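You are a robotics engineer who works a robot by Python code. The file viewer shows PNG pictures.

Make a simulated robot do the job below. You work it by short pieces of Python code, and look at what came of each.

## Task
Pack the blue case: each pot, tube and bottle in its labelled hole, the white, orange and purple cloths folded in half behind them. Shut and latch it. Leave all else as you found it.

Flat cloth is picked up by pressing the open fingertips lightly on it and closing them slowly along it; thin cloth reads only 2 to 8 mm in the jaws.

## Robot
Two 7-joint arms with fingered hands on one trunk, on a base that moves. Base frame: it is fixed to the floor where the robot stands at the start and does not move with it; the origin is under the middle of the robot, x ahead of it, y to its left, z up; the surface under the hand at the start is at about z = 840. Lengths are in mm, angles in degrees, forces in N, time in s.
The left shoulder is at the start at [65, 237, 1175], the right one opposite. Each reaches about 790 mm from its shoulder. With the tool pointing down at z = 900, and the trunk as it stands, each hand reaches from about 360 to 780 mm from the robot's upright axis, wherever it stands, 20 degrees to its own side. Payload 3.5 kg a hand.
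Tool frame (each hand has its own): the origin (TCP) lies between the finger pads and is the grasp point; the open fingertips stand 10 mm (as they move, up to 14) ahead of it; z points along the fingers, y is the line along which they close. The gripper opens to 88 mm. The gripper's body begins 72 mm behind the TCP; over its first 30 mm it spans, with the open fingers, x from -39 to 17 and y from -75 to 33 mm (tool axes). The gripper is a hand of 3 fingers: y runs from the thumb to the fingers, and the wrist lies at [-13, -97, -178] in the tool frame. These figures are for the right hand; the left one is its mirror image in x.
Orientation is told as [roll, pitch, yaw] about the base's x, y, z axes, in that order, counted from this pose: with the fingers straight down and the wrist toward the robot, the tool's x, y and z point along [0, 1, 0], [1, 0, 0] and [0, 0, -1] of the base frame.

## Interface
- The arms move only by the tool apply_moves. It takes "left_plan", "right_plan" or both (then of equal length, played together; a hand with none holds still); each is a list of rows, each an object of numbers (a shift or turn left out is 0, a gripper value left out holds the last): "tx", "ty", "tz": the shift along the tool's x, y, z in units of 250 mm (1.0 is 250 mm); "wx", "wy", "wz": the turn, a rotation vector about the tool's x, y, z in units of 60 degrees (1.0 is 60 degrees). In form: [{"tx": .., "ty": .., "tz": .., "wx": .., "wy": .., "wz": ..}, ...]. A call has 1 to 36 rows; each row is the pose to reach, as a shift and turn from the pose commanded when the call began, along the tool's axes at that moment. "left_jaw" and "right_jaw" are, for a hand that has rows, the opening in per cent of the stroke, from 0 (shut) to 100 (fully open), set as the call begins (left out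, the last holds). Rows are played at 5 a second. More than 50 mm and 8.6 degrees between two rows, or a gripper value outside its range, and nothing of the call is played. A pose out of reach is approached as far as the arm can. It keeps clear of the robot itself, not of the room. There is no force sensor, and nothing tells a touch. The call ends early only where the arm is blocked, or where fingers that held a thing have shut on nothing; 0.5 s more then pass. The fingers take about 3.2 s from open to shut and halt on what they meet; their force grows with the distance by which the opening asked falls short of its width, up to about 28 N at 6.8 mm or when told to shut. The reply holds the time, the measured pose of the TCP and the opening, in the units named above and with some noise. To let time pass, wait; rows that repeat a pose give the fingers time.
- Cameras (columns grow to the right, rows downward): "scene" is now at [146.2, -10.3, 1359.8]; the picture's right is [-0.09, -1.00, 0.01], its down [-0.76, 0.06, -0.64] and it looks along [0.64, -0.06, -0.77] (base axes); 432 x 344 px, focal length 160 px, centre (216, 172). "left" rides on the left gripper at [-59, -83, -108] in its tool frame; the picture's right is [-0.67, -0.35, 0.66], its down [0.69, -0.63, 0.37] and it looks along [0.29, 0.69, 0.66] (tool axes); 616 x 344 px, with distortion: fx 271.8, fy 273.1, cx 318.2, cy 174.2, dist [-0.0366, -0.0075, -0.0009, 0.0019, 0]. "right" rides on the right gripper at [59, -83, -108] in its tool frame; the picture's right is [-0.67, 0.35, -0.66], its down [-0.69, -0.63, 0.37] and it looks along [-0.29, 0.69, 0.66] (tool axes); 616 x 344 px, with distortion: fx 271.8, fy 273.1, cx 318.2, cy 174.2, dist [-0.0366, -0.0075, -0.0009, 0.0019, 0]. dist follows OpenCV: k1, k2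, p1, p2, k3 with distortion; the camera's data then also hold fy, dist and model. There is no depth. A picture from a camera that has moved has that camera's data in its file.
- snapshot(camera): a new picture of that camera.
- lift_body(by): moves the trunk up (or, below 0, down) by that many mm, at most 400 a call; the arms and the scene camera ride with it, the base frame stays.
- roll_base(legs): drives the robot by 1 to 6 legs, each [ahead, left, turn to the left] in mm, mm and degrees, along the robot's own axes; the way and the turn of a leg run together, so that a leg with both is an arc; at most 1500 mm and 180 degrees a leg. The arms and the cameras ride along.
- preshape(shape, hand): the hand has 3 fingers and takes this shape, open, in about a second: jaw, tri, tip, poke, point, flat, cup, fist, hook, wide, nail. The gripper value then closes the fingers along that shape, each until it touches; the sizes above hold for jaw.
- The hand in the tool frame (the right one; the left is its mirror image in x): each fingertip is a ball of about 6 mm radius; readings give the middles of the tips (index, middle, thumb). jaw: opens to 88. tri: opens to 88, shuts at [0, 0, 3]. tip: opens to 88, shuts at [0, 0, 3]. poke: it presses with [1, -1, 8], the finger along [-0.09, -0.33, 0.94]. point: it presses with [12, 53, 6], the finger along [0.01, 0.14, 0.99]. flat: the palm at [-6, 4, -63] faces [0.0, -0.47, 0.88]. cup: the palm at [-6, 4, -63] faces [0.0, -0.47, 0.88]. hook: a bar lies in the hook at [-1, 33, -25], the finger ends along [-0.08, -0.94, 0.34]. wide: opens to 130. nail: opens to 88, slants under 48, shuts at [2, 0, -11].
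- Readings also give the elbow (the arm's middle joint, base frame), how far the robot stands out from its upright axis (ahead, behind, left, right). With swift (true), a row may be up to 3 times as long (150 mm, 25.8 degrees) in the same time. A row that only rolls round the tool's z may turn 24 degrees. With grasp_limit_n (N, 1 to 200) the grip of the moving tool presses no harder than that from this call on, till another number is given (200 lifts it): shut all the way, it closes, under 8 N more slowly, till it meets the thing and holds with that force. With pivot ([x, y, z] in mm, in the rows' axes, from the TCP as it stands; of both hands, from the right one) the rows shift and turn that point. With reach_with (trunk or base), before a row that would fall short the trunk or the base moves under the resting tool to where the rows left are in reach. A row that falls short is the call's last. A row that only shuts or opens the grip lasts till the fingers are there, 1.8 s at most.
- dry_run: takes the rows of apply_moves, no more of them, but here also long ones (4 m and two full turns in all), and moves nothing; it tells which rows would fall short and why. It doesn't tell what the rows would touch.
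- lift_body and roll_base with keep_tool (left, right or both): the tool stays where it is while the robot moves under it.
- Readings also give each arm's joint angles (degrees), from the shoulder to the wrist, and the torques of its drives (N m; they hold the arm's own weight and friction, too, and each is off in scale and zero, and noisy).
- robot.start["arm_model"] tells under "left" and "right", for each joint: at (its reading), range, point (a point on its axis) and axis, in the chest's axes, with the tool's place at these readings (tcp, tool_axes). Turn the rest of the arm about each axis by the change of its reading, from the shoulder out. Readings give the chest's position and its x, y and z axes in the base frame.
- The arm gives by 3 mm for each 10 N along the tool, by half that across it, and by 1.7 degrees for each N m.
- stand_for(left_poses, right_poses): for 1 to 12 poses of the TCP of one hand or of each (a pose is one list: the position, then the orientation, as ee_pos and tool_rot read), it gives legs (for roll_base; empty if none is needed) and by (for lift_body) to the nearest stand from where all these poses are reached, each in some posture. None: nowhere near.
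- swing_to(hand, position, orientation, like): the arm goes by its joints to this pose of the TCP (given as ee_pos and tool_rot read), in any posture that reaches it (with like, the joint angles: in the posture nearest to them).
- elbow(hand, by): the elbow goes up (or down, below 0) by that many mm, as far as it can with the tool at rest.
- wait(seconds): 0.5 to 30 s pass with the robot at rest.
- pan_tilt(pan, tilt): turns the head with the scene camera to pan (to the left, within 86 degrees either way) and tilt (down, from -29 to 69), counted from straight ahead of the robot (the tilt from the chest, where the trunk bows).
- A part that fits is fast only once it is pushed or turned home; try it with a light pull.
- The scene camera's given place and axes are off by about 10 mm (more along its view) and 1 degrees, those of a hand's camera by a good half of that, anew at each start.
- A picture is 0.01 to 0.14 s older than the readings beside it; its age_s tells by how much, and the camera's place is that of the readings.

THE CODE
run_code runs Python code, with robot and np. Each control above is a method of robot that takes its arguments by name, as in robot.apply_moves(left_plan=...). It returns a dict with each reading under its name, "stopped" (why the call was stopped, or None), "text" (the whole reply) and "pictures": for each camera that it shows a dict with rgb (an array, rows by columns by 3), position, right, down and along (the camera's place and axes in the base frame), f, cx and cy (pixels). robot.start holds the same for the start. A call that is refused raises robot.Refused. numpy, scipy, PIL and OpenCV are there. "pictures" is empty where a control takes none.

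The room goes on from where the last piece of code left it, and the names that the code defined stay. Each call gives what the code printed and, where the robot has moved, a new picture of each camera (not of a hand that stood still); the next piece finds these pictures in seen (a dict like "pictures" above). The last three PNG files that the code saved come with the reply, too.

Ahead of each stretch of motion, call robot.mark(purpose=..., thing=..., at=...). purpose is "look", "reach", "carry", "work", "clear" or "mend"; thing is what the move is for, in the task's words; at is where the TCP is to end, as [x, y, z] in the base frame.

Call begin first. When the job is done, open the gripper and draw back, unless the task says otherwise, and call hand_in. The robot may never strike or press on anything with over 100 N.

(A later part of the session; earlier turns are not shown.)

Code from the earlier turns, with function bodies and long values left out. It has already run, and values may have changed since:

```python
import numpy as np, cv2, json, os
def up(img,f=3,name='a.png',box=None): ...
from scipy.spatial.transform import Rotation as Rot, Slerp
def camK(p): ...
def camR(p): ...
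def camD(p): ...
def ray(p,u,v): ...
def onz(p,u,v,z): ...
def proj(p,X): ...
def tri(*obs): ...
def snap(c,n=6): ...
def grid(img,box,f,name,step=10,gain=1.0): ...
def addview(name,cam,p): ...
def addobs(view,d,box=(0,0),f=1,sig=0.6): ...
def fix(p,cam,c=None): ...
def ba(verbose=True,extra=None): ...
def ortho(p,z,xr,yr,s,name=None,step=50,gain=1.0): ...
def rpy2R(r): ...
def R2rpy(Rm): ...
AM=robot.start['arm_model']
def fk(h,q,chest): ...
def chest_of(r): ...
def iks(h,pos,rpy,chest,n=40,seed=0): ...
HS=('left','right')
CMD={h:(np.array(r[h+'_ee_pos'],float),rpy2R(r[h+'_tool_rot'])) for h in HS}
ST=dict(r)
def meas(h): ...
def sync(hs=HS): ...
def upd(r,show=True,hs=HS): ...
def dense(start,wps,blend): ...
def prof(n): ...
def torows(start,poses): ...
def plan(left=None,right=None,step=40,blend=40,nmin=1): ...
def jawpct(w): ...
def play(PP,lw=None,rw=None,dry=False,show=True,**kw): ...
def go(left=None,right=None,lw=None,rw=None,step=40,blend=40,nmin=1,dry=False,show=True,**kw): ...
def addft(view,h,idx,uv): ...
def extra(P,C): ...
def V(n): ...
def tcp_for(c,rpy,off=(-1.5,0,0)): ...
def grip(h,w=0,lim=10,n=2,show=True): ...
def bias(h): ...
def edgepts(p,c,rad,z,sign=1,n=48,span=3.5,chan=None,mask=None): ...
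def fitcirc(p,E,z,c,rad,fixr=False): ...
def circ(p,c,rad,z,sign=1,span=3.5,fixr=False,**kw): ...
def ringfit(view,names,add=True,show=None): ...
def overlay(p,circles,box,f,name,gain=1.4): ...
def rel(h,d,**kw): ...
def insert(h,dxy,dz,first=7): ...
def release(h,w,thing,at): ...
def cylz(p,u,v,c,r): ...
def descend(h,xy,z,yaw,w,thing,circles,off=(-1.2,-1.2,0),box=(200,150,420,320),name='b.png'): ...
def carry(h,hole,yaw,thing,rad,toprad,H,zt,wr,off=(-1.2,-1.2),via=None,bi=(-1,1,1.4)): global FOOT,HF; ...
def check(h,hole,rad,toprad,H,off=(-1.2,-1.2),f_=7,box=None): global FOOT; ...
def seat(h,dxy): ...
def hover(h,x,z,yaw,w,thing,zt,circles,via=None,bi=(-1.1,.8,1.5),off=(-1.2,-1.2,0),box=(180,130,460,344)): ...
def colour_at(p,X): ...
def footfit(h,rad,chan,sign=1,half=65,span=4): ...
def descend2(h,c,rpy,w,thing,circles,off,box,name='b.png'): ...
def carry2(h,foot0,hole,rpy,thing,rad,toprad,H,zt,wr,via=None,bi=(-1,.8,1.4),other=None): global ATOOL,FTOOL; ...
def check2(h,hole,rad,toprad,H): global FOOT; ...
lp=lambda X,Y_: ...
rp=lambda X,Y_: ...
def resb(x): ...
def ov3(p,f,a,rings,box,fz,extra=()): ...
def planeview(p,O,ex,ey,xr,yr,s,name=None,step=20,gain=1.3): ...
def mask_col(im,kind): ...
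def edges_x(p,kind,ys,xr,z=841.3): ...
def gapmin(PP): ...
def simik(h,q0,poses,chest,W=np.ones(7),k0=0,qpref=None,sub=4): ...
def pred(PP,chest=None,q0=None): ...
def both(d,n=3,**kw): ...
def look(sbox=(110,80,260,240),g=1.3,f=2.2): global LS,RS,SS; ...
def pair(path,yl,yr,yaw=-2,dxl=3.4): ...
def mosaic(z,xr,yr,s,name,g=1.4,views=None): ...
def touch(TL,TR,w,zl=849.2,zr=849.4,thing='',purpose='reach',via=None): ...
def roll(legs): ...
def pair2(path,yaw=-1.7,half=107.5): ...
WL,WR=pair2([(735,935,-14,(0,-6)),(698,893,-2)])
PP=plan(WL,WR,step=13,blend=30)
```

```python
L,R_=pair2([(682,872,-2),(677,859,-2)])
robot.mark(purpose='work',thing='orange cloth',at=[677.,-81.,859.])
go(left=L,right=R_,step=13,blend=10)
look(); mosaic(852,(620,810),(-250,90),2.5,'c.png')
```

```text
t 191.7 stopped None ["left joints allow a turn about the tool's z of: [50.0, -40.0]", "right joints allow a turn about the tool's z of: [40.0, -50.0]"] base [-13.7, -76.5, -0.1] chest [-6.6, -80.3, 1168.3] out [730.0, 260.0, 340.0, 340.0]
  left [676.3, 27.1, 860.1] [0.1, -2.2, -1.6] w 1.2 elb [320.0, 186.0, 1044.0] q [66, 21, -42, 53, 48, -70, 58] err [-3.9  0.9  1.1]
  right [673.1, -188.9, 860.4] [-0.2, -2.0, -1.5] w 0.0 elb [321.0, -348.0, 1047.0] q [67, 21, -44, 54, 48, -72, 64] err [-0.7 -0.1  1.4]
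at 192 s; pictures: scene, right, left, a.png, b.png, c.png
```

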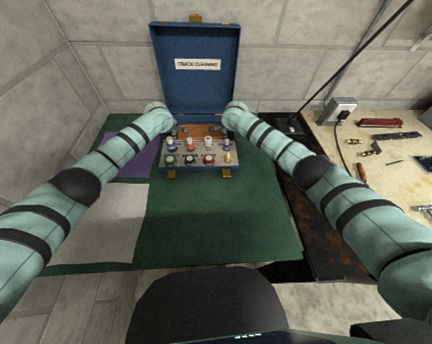

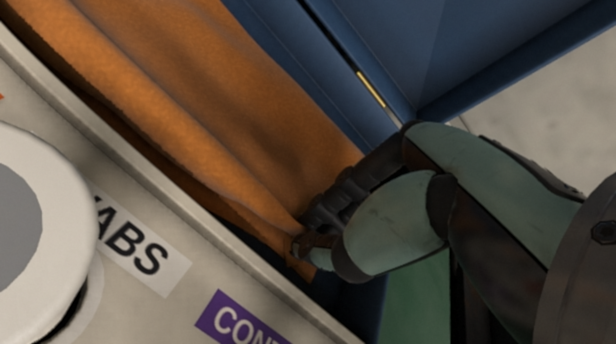

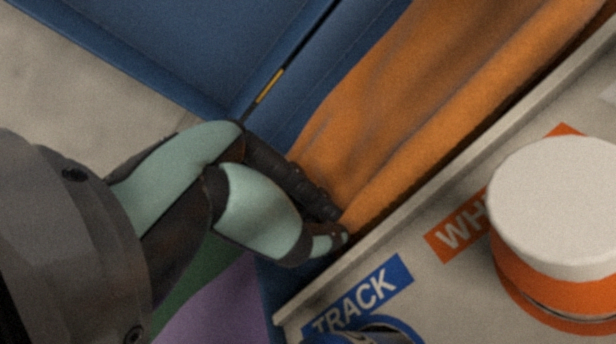

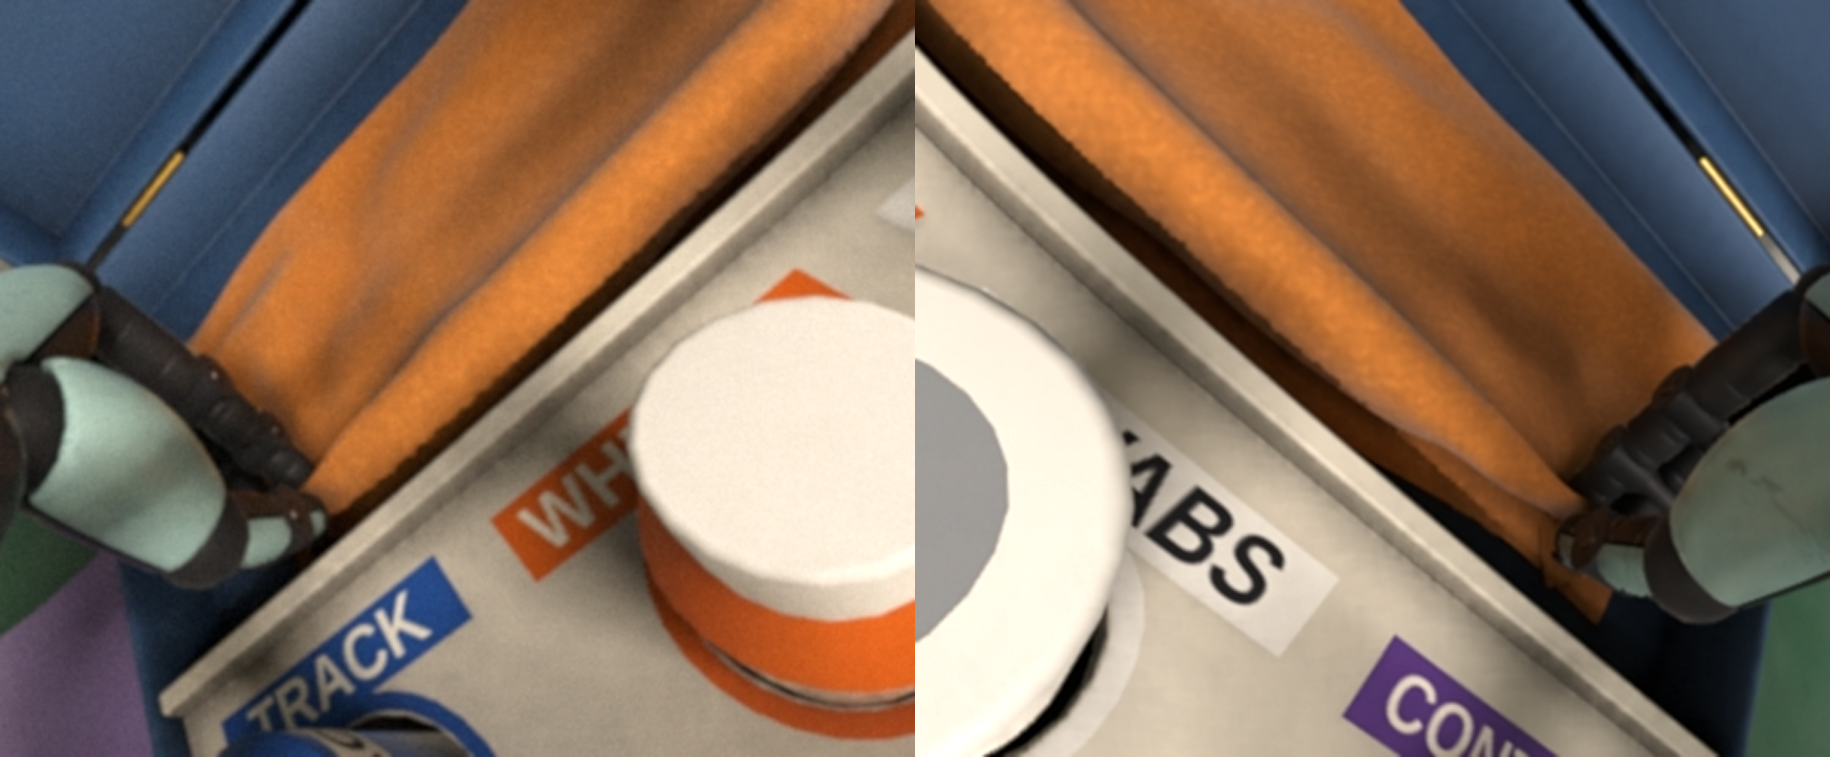

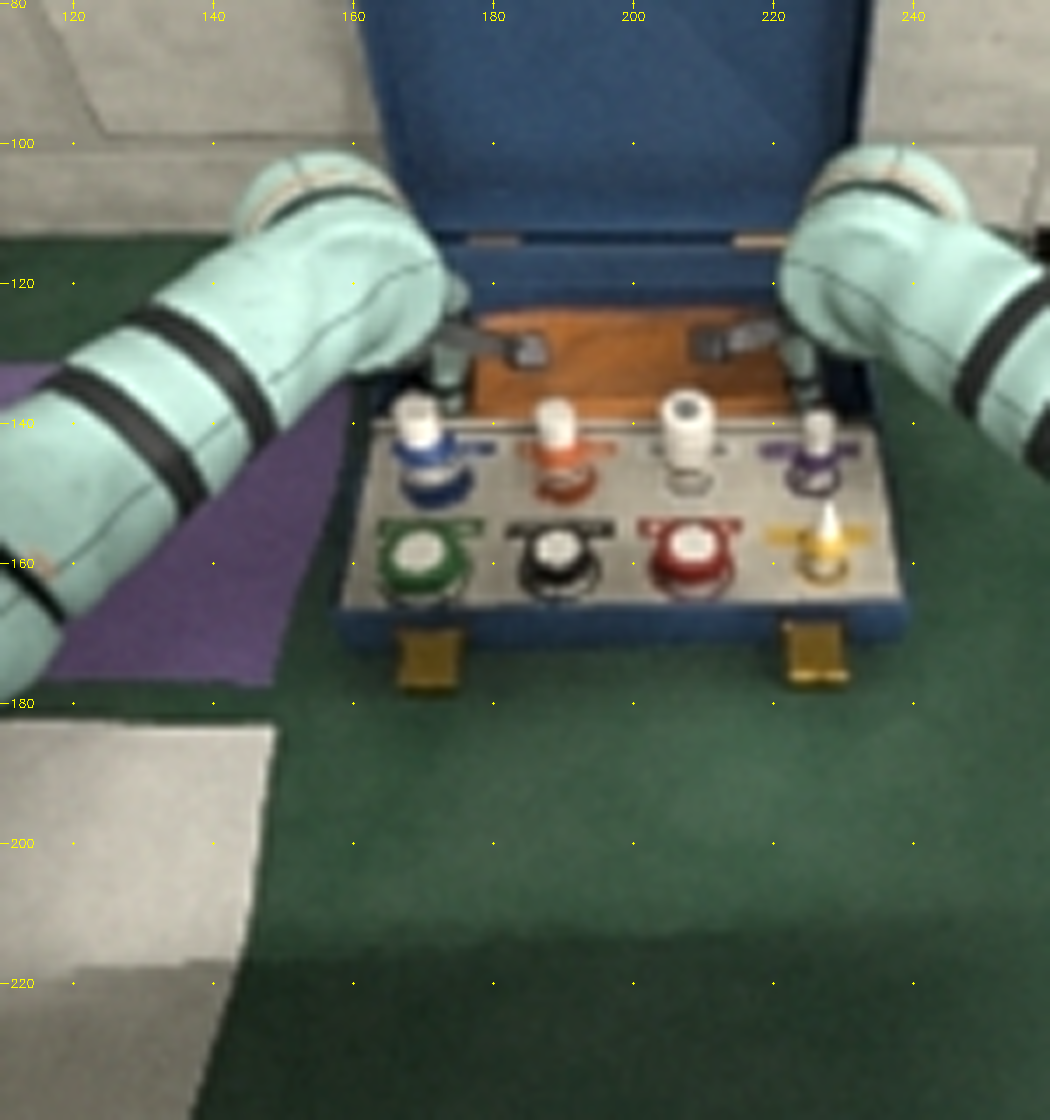

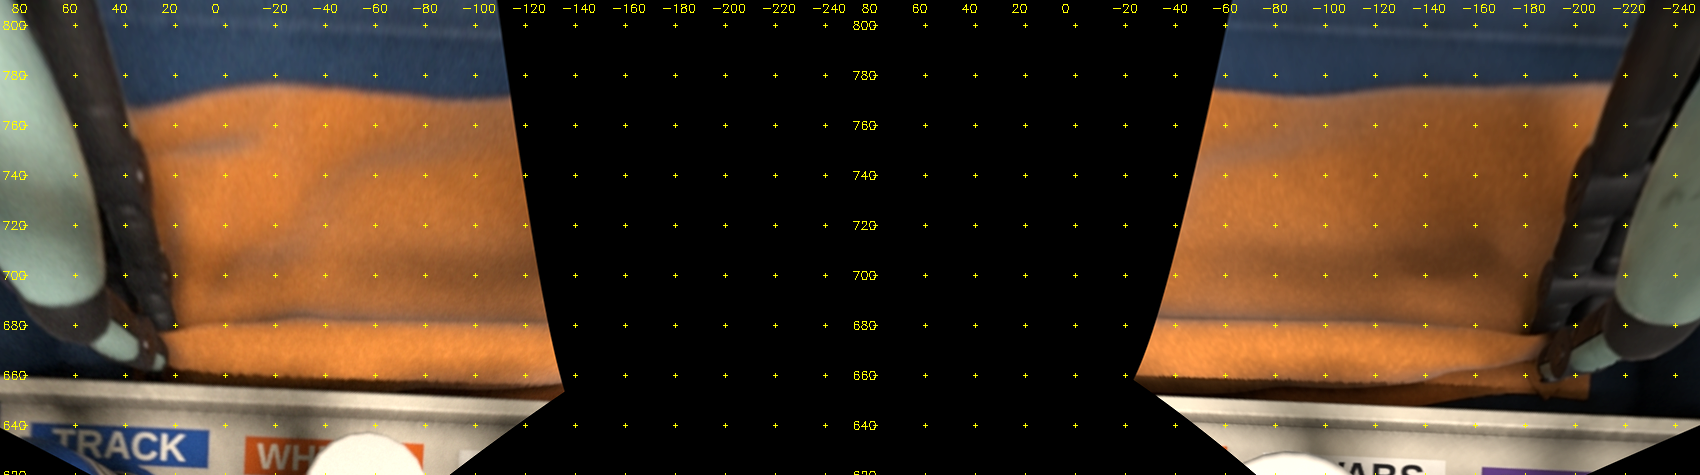

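```python
print(ST['left_ee_pos'] if 'left_ee_pos' in ST else list(ST.keys())[:40])
robot.mark(purpose='clear',thing='orange cloth',at=[672.,-81.,975.])
PP={h:[(CMD[h][0]+np.array(d,float),CMD[h][1]) for d in [(-1,0,2),(-2,0,3),(-2,0,4),(-2,0,5),(-2,0,8),(-2,0,16),(-2,0,30),(-2,0,55),(-2,0,85),(-2,0,108),(-2,0,116)]] for h in HS}
pred(PP)
play(PP,lw=29,rw=29)
look(); mosaic(850,(620,810),(-250,90),2.5,'c.png')
```

```text
[676.3, 27.1, 860.1]
 pred left elbow ymax 195 ymin 183 zmin 1046 end [ 338.  195. 1088.] [ 74.  24. -36.  61.  59. -88.  62.] maxerr 0.0
 pred right elbow ymax -346 ymin -358 zmin 1047 end [ 336. -358. 1089.] [ 74.  25. -38.  63.  59. -91.  68.] maxerr 0.0
t 194.3 stopped None ["left joints allow a turn about the tool's z of: [60.0, -60.0]", "right joints allow a turn about the tool's z of: [50.0, -60.0]"] base [-13.7, -76.5, -0.1] chest [-5.7, -80.3, 1167.9] out [740.0, 260.0, 360.0, 360.0]
  left [674.0, 27.1, 975.5] [0.1, -2.2, -1.7] w 28.0 elb [336.0, 201.0, 1087.0] q [73, 26, -38, 64, 60, -89, 64] err [-4.2  0.9  0.5]
  right [671.6, -188.1, 975.7] [-0.2, -2.0, -1.5] w 27.2 elb [336.0, -361.0, 1090.0] q [74, 26, -39, 64, 60, -91, 69] err [-0.2  0.7  0.7]
at 194 s; pictures: scene, right, left, a.png, b.png, c.png
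```

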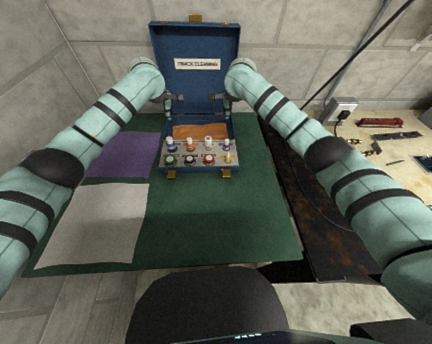

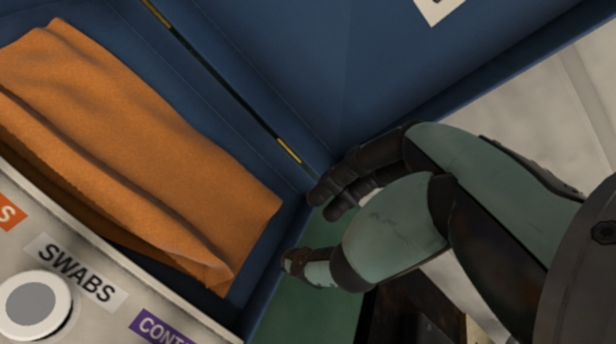

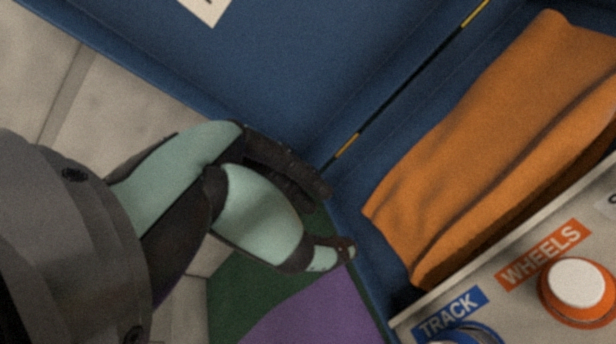

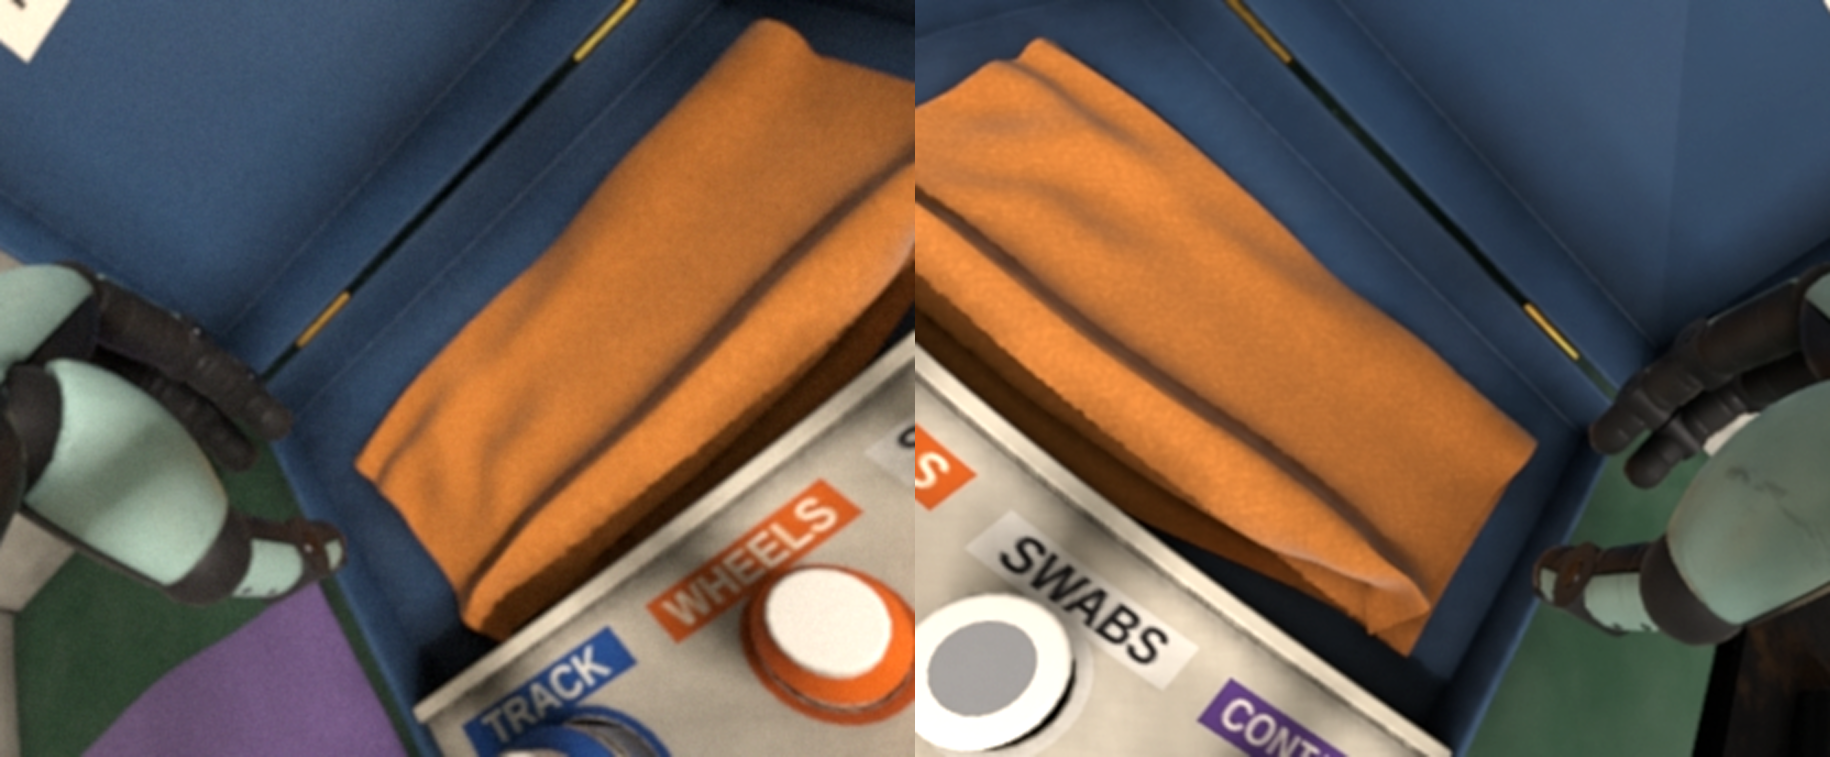

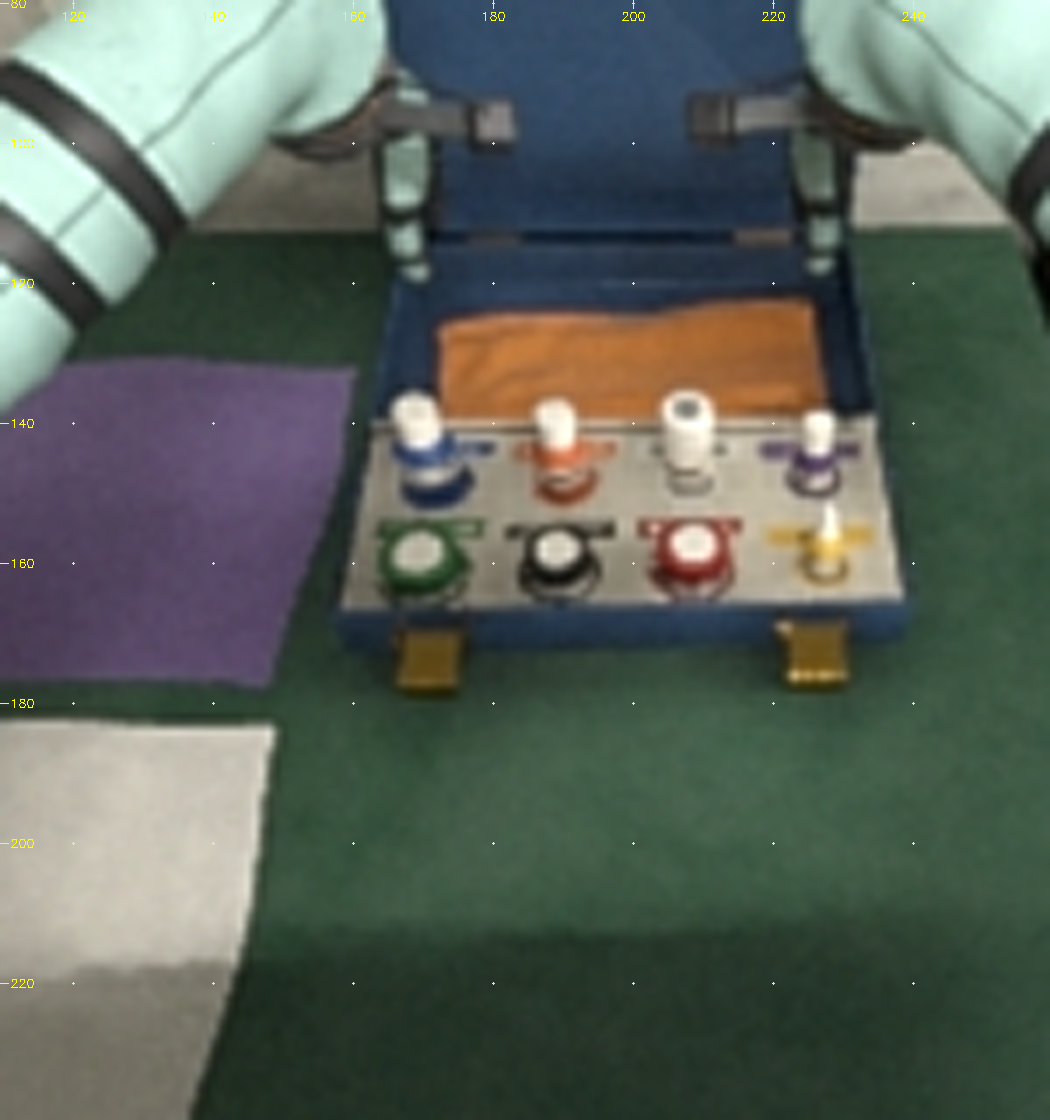

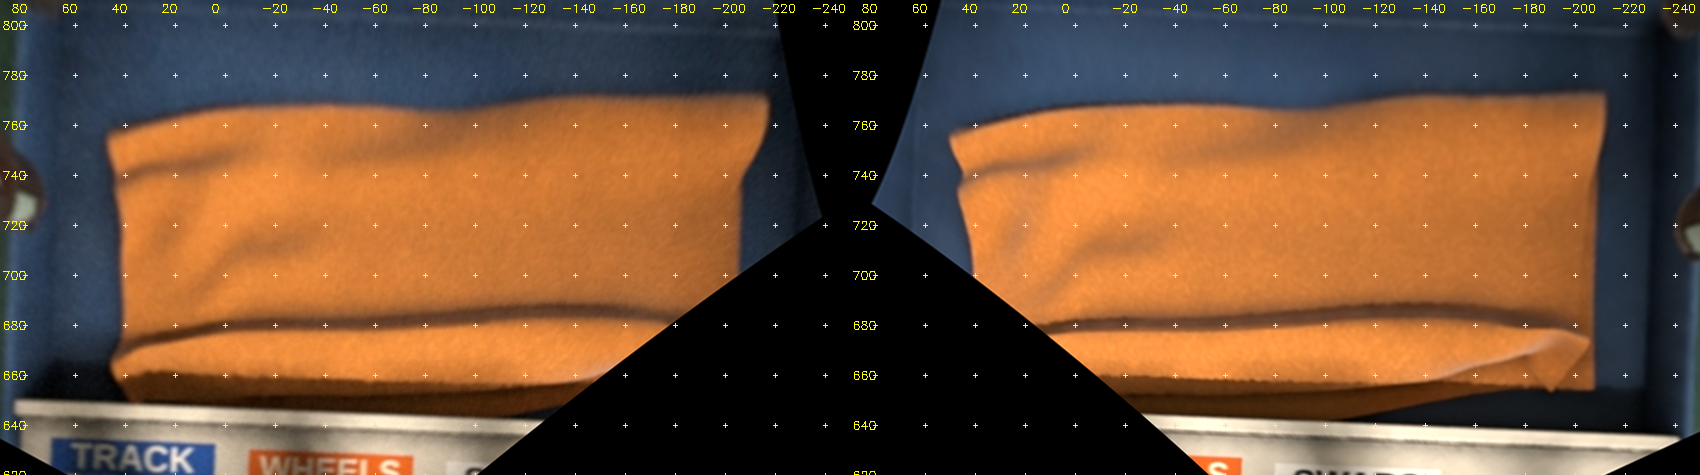

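```python
R2=fix(snap('right',8),'right'); L2=fix(snap('left',8),'left')
def gam(p,g=0.55):
    q=dict(p); q['rgb']=(255*(np.clip(p['rgb'],0,255)/255.)**g); return q
grid(gam(R2)['rgb'],(0,10,300,320),4,'a.png',20,1.0)
grid(gam(L2)['rgb'],(340,0,616,320),4,'b.png',20,1.0)
```

```text
at 194 s; pictures: a.png, b.png
```

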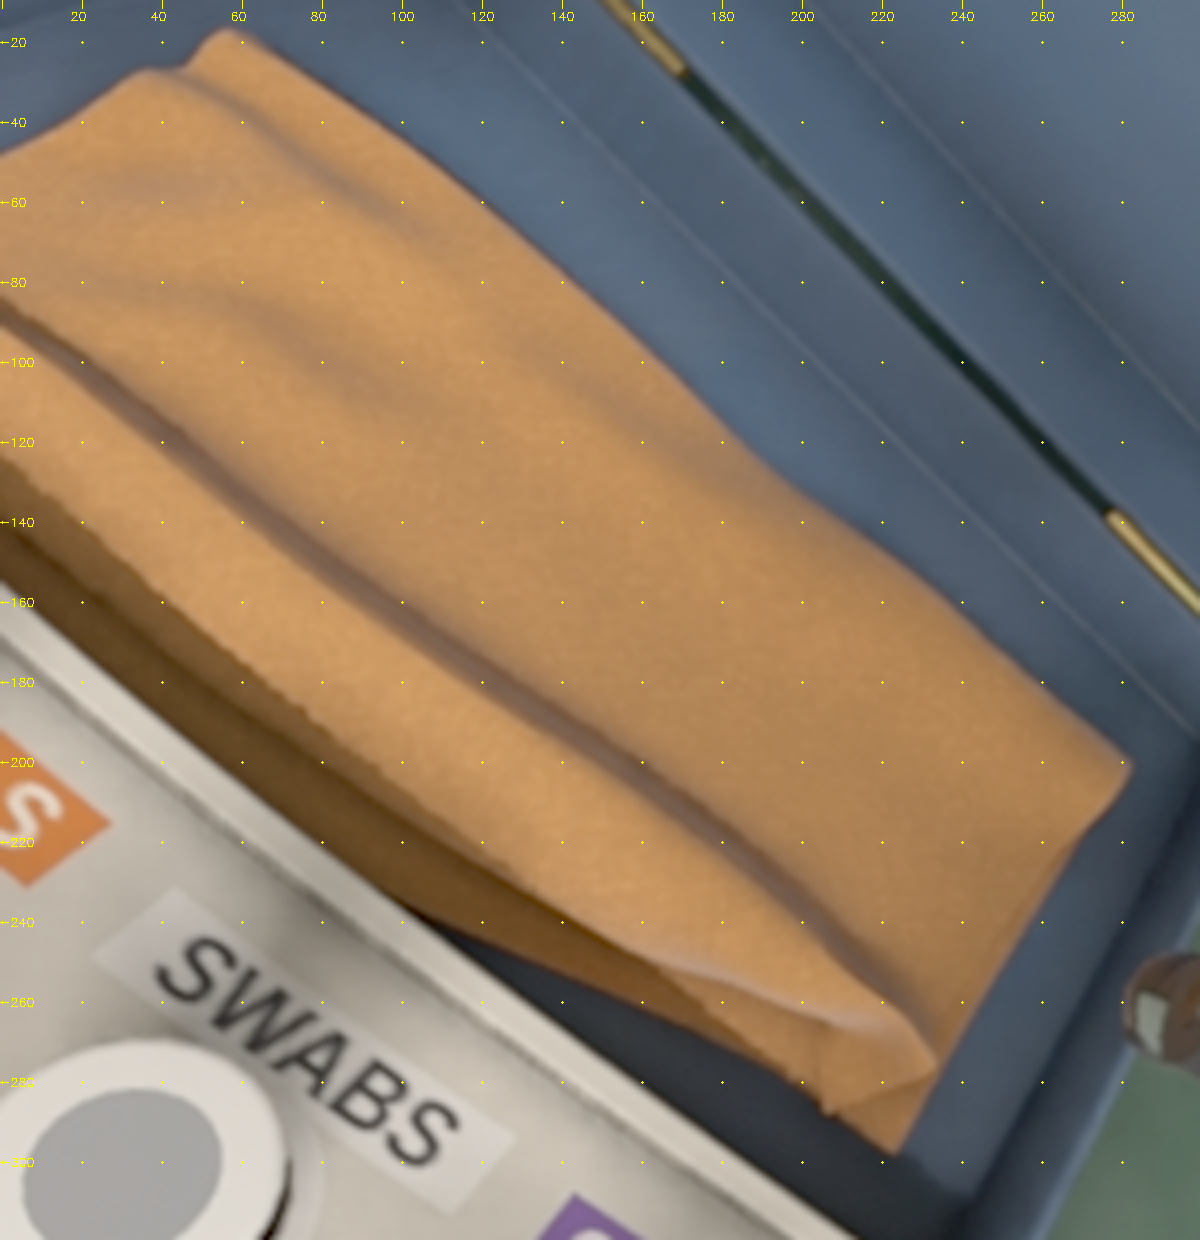

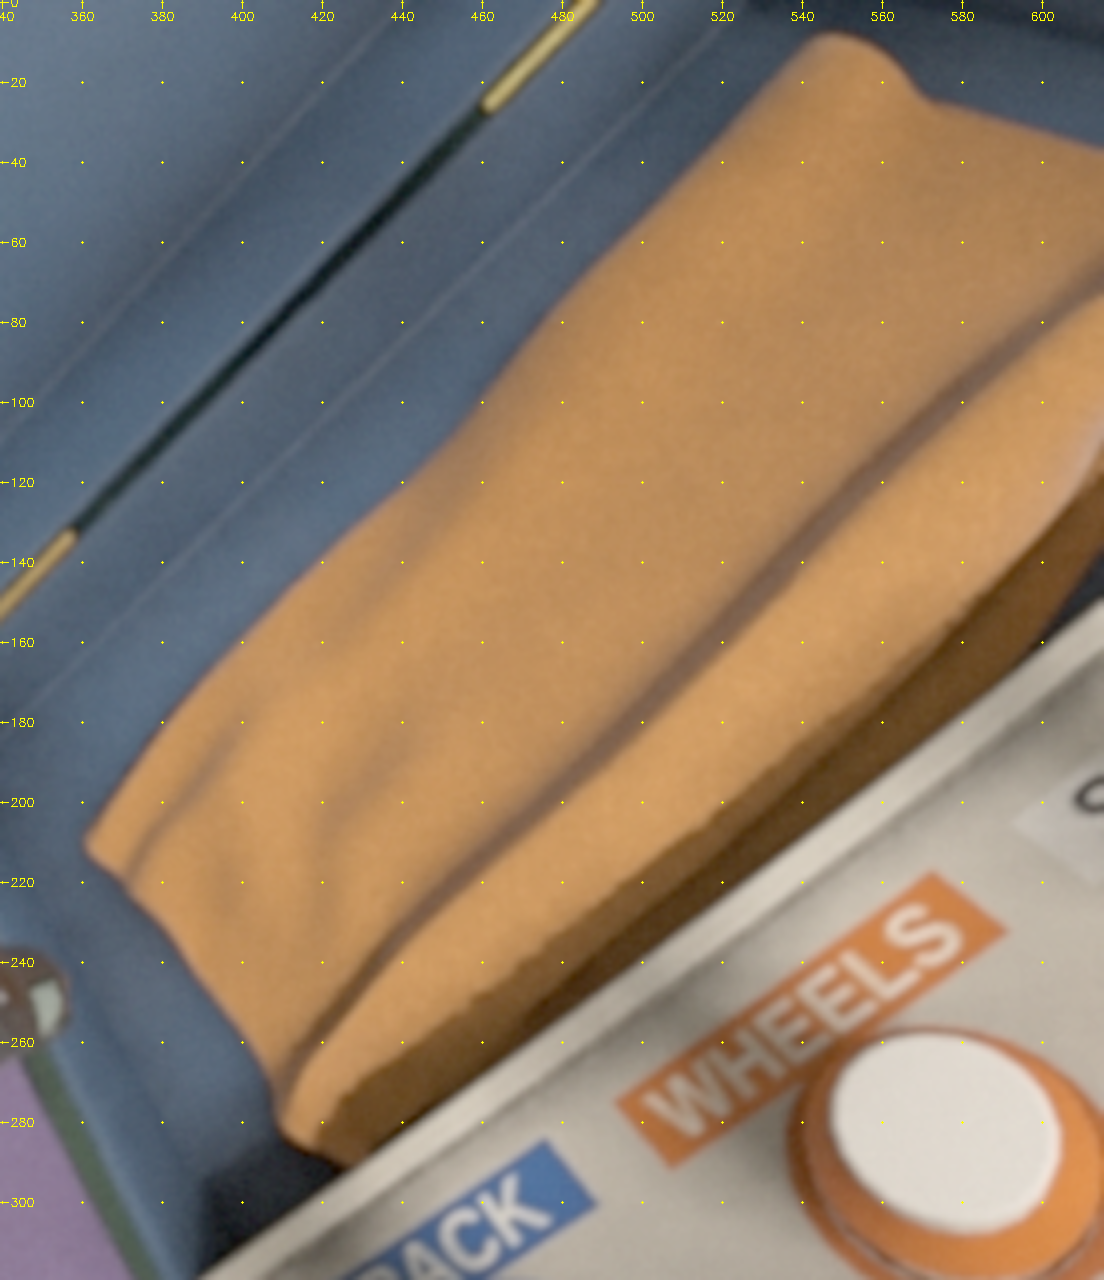

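```python
def Rz(d): return Rot.from_euler('z',d,degrees=True).as_matrix()
def rideT(b,b0=None):
    b0=b0 or ST['robot x, y, heading']; Rr=Rz(b[2]-b0[2]); return Rr,np.array([b[0],b[1],0])-Rr@np.array([b0[0],b0[1],0])
def stance(b):
    Rr,t=rideT(b); cp,cR=chest_of(ST); return (Rr@cp+t,Rr@cR),{h:(Rr@CMD[h][0]+t,Rr@CMD[h][1]) for h in HS}
def trial(b,WL,WR,verbose=True):
    ch,C=stance(b); save=dict(CMD); CMD.update(C)
    try: PP=plan(WL,WR,step=40,blend=40)
    finally: CMD.update(save)
    s=''
    for h in PP:
        o=simik(h,ST[h+'_joint angles'],PP[h],ch); E=np.array([x[1] for x in o]); Q=np.array([x[0] for x in o]); rng=np.array(AM[h]['range'])
        mar=np.minimum(Q-rng[:,0],rng[:,1]-Q).min(0)
        s+=' | %s ymax %.0f zmin %.0f err %.0f end %s q %s mar %d(j%d)'%(h[0],E[:,1].max(),E[:,2].min(),max(x[2] for x in o),E[-1].round().astype(int).tolist(),Q[-1].round().astype(int).tolist(),mar.min(),mar.argmin()+1)
    if verbose: print(b,'n',len(PP['left']),'gap',gapmin(PP).min(),s)
    return PP
print('purple near edge')
for b in [(-14,-77,0),(-60,-77,15),(-100,-80,25),(-60,-120,25),(-40,-100,20),(-120,-60,10),(-150,0,0)]:
    trial(b,[[522,347,980,0,-5,12],[522,347,850,0,-5,12]],[[507,131,980,0,-2,5],[507,131,850,0,-2,5]])
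print('white right edge')
for b in [(-113,-233,40),(-113,-150,40),(-60,-250,50),(-100,-200,50),(-150,-150,30),(-100,-100,30),(-50,-200,45)]:
    trial(b,[[219,146,980,0,-5,87],[219,146,850,0,-5,87]],[[443,135,980,0,-2,87],[443,135,850,0,-2,87]])
```

```text
purple near edge
(-14, -77, 0) n 14 gap 45.0  | l ymax 429 zmin 1017 err 0 end [129, 409, 1017] q [21, 59, -15, 97, 55, -69, 57] mar 40(j4) | r ymax -144 zmin 1065 err 0 end [275, -144, 1065] q [79, -17, -61, 40, 44, -83, 95] mar 6(j2)
(-60, -77, 15) n 10 gap 45.0  | l ymax 374 zmin 1021 err 0 end [120, 357, 1021] q [52, 39, -34, 67, 54, -64, 43] mar 49(j2) | r ymax -158 zmin 1040 err 0 end [300, -158, 1040] q [71, 3, -55, 56, 44, -92, 100] mar 26(j2)
(-100, -80, 25) n 8 gap 45.0  | l ymax 317 zmin 1091 err 8 end [135, 254, 1091] q [78, 12, -41, 14, 63, -43, 13] mar 12(j4) | r ymax -157 zmin 1031 err 0 end [302, -159, 1031] q [66, 16, -49, 62, 45, -95, 100] mar 38(j2)
(-60, -120, 25) n 8 gap 45.0  | l ymax 303 zmin 1055 err 0 end [128, 278, 1055] q [67, 24, -37, 39, 60, -52, 21] mar 36(j4) | r ymax -165 zmin 1034 err 0 end [326, -166, 1034] q [68, 9, -52, 59, 45, -98, 106] mar 32(j2)
(-40, -100, 20) n 9 gap 45.0  | l ymax 353 zmin 1024 err 0 end [120, 335, 1024] q [55, 35, -35, 63, 56, -62, 37] mar 50(j2) | r ymax -166 zmin 1029 err 0 end [331, -168, 1029] q [68, 6, -54, 63, 46, -100, 107] mar 29(j2)
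(-120, -60, 10) n 10 gap 45.0  | l ymax 362 zmin 1038 err 0 end [120, 343, 1038] q [58, 36, -34, 53, 54, -59, 39] mar 49(j2) | r ymax -91 zmin 1090 err 2 end [205, -91, 1096] q [85, -10, -54, 16, 44, -64, 77] mar 12(j2)
(-150, 0, 0) n 11 gap 44.0  | l ymax 411 zmin 1029 err 0 end [126, 396, 1029] q [51, 43, -32, 64, 51, -65, 53] mar 49(j2) | r ymax -42 zmin 1091 err 40 end [156, -69, 1105] q [89, -13, -73, 12, 63, -54, 68] mar 0(j4)
white right edge
(-113, -233, 40) n 12 gap 33.0  | l ymax 206 zmin 918 err 128 end [-68, 63, 918] q [39, 0, -32, 92, 33, -148, 136] mar 0(j2) | r ymax -225 zmin 1040 err 0 end [315, -225, 1040] q [65, 20, -35, 47, 80, -65, -8] mar 43(j2)
(-113, -150, 40) n 12 gap 33.0  | l ymax 288 zmin 1007 err 237 end [74, 148, 1252] q [119, 5, -126, 93, 111, -83, 172] mar 0(j5) | r ymax -147 zmin 1006 err 0 end [334, -233, 1006] q [52, 33, -32, 73, 81, -71, 1] mar 49(j2)
(-60, -250, 50) n 11 gap 40.0  | l ymax 238 zmin 1008 err 100 end [-42, 183, 1062] q [73, 24, -78, 97, 84, -137, 172] mar 0(j6) | r ymax -169 zmin 1007 err 0 end [395, -252, 1007] q [52, 33, -34, 75, 72, -69, 15] mar 49(j2)
(-100, -200, 50) n 12 gap 43.0  | l ymax 246 zmin 932 err 52 end [-71, 76, 932] q [43, -7, -42, 86, 36, -148, 140] mar 0(j6) | r ymax -121 zmin 1004 err 0 end [368, -246, 1004] q [47, 39, -30, 79, 78, -70, 9] mar 50(j2)
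(-150, -150, 30) n 13 gap 25.0  | l ymax 268 zmin 908 err 126 end [-63, 65, 908] q [32, -13, -25, 93, 16, -150, 135] mar 0(j2) | r ymax -191 zmin 1050 err 0 end [266, -191, 1050] q [68, 16, -33, 40, 86, -68, -21] mar 37(j4)
(-100, -100, 30) n 13 gap 25.0  | l ymax 339 zmin 1001 err 43 end [110, 38, 1294] q [140, -14, -145, 103, 131, -49, 172] mar 0(j6) | r ymax -174 zmin 1002 err 0 end [319, -226, 1002] q [54, 27, -35, 73, 82, -73, -2] mar 49(j2)
(-50, -200, 45) n 12 gap 37.0  | l ymax 262 zmin 1004 err 19 end [77, 182, 1235] q [111, 17, -120, 105, 99, -95, 172] mar 0(j6) | r ymax -158 zmin 996 err 0 end [398, -252, 996] q [50, 33, -35, 83, 72, -72, 17] mar 49(j2)
at 194 s; pictures: none, as the robot has not moved
```

```python
print('white right edge')
for b in [(-100,-330,60),(-150,-280,50),(-150,-300,55),(-200,-220,45),(-180,-250,50),(-130,-260,58),(-200,-200,50),(-150,-230,55)]:
    trial(b,[[219,146,980,0,-5,80],[219,146,850,0,-5,80]],[[443,135,980,0,-2,87],[443,135,850,0,-2,87]])
print('white near edge')
for b in [(-330,-100,22),(-300,-100,20),(-280,-120,20),(-330,-60,15),(-300,-140,25)]:
    trial(b,[[230,360,980,8,-6,15],[230,360,850,8,-6,15]],[[230,136,980,0,-2,5],[230,136,850,0,-2,5]])
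S=fix(snap('scene',6),'scene'); grid(S['rgb'],(0,0,432,344),3.5,'a.png',20,1.3)
```

```text
white right edge
(-100, -330, 60) n 10 gap 49.0  | l ymax 110 zmin 1014 err 0 end [-102, 36, 1014] q [65, 5, -55, 68, 44, -110, 118] mar 28(j2) | r ymax -175 zmin 1033 err 0 end [360, -244, 1033] q [57, 35, -30, 56, 76, -64, 4] mar 50(j2)
(-150, -280, 50) n 10 gap 41.0  | l ymax 165 zmin 1005 err 0 end [-98, 83, 1005] q [63, 6, -53, 71, 47, -121, 130] mar 21(j6) | r ymax -197 zmin 1060 err 0 end [293, -210, 1060] q [67, 25, -30, 35, 83, -62, -16] mar 32(j4)
(-150, -300, 55) n 10 gap 47.0  | l ymax 143 zmin 1023 err 0 end [-102, 52, 1023] q [67, 1, -54, 61, 44, -111, 122] mar 24(j2) | r ymax -181 zmin 1054 err 0 end [303, -217, 1054] q [64, 30, -28, 39, 83, -62, -13] mar 37(j4)
(-200, -220, 45) n 11 gap 38.0  | l ymax 221 zmin 1013 err 0 end [-93, 108, 1013] q [65, -1, -52, 63, 48, -124, 136] mar 17(j6) | r ymax -149 zmin 1088 err 1 end [236, -149, 1103] q [77, 21, -25, 10, 92, -62, -40] mar 7(j4)
(-180, -250, 50) n 10 gap 43.0  | l ymax 194 zmin 1018 err 0 end [-97, 86, 1018] q [67, -1, -54, 62, 46, -118, 130] mar 21(j2) | r ymax -170 zmin 1059 err 0 end [276, -198, 1059] q [65, 29, -27, 35, 86, -64, -21] mar 33(j4)
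(-130, -260, 58) n 11 gap 50.0  | l ymax 182 zmin 1010 err 0 end [-98, 80, 1010] q [65, -1, -57, 68, 47, -119, 129] mar 20(j2) | r ymax -122 zmin 1020 err 0 end [351, -241, 1020] q [49, 42, -26, 67, 80, -67, 3] mar 51(j2)
(-200, -200, 50) n 12 gap 47.0  | l ymax 244 zmin 1027 err 0 end [-94, 101, 1027] q [69, -8, -55, 55, 46, -120, 134] mar 13(j2) | r ymax -121 zmin 1041 err 0 end [274, -198, 1041] q [58, 36, -25, 47, 89, -68, -18] mar 45(j4)
(-150, -230, 55) n 12 gap 50.0  | l ymax 214 zmin 1009 err 0 end [-95, 98, 1009] q [65, -3, -57, 67, 48, -123, 134] mar 16(j2) | r ymax -114 zmin 1021 err 0 end [330, -232, 1021] q [49, 41, -26, 65, 83, -68, -2] mar 50(j2)
white near edge
(-330, -100, 22) n 9 gap 34.0  | l ymax 346 zmin 1032 err 0 end [-168, 329, 1032] q [59, 33, -41, 62, 47, -64, 45] mar 49(j2) | r ymax -158 zmin 1031 err 0 end [48, -161, 1031] q [68, 8, -53, 61, 45, -99, 106] mar 30(j2)
(-300, -100, 20) n 10 gap 34.0  | l ymax 369 zmin 1018 err 0 end [-166, 352, 1018] q [51, 40, -38, 75, 47, -69, 50] mar 49(j2) | r ymax -160 zmin 1025 err 0 end [67, -166, 1025] q [67, 6, -55, 65, 46, -103, 110] mar 28(j2)
(-280, -120, 20) n 10 gap 34.0  | l ymax 362 zmin 1016 err 0 end [-167, 345, 1016] q [48, 43, -36, 79, 49, -69, 49] mar 50(j2) | r ymax -164 zmin 1028 err 0 end [77, -168, 1028] q [69, 2, -56, 63, 46, -104, 113] mar 24(j2)
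(-330, -60, 15) n 10 gap 34.0  | l ymax 397 zmin 1018 err 0 end [-161, 382, 1018] q [51, 41, -38, 77, 46, -73, 58] mar 49(j2) | r ymax -154 zmin 1030 err 0 end [33, -156, 1030] q [68, 6, -55, 62, 45, -96, 102] mar 28(j2)
(-300, -140, 25) n 9 gap 34.0  | l ymax 321 zmin 1031 err 0 end [-167, 303, 1031] q [58, 35, -39, 62, 50, -61, 38] mar 49(j2) | r ymax -164 zmin 1033 err 0 end [72, -167, 1033] q [69, 5, -54, 59, 46, -102, 111] mar 27(j2)
at 194 s; pictures: a.png
```

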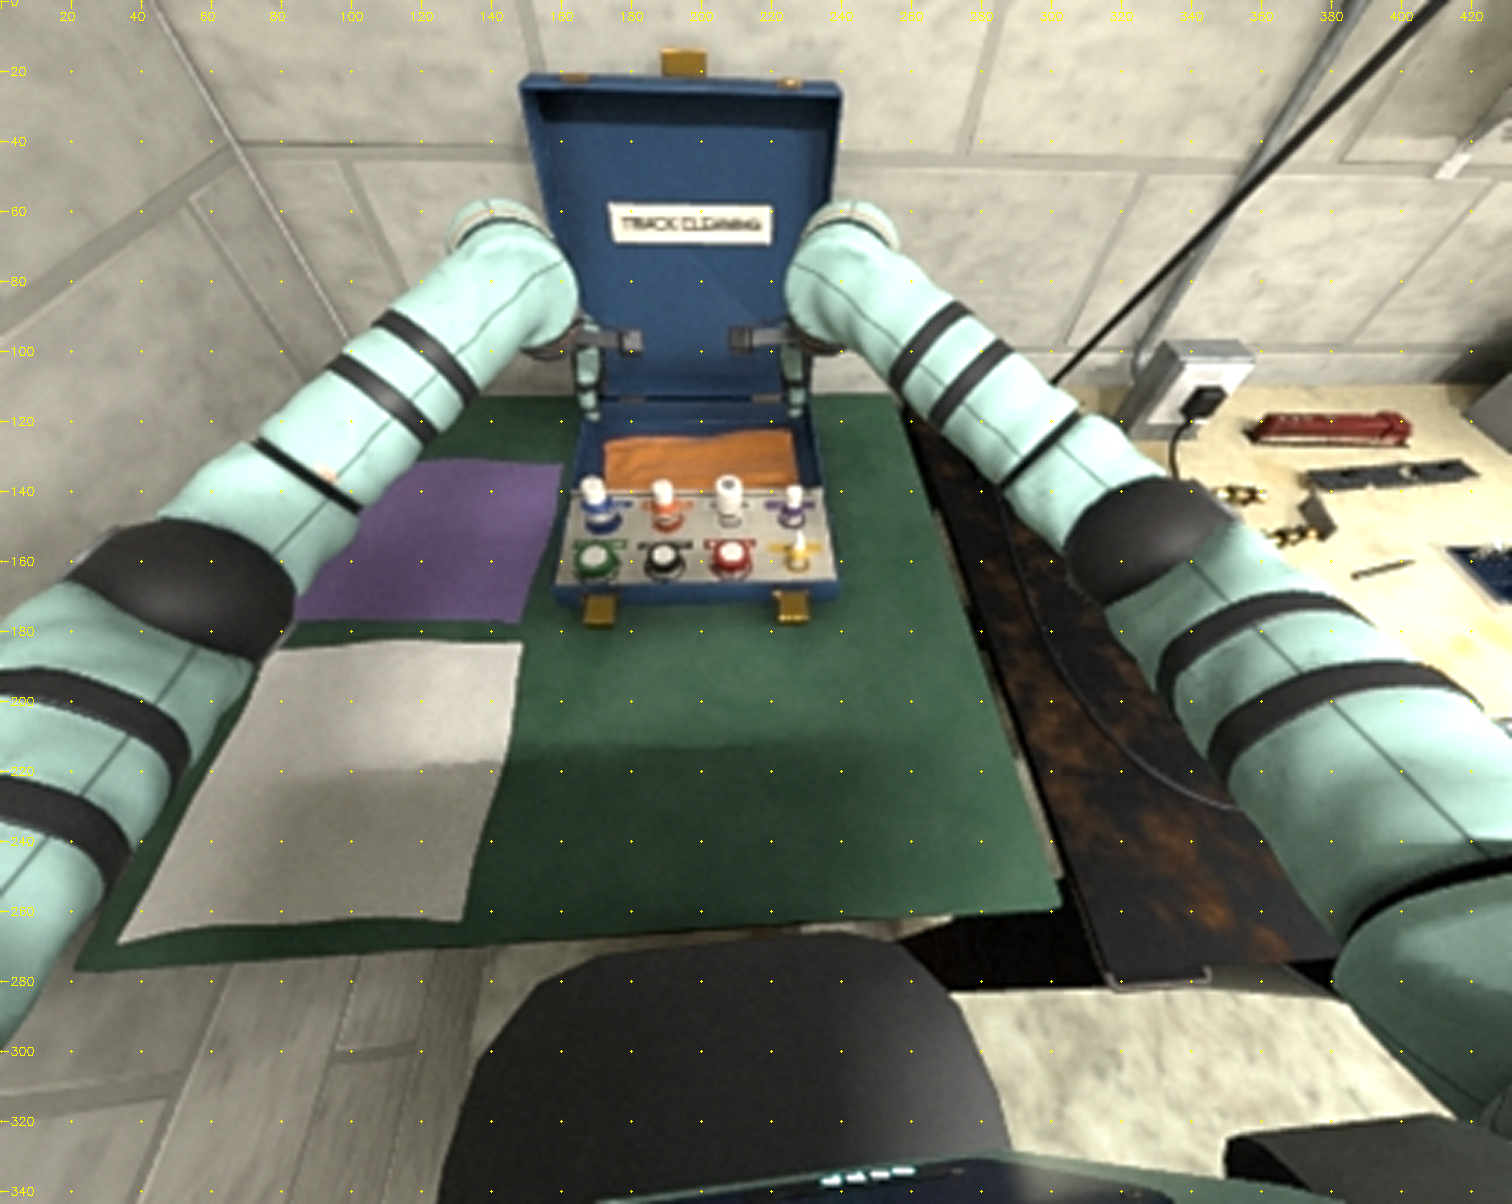

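```python
SS0=S
robot.mark(purpose='look',thing='floor beside the robot',at=[671.,-188.,975.])
r=robot.pan_tilt(pan=-86,tilt=55); upd(r,False)
S1=fix(snap('scene',4),'scene'); grid(S1['rgb'],(0,0,432,344),3,'a.png',20,1.3)
ortho(S1,0,(-900,500),(-1300,100),0.7,'b.png',100,1.3)
```

```text
at 196 s; pictures: scene, a.png, b.png
```

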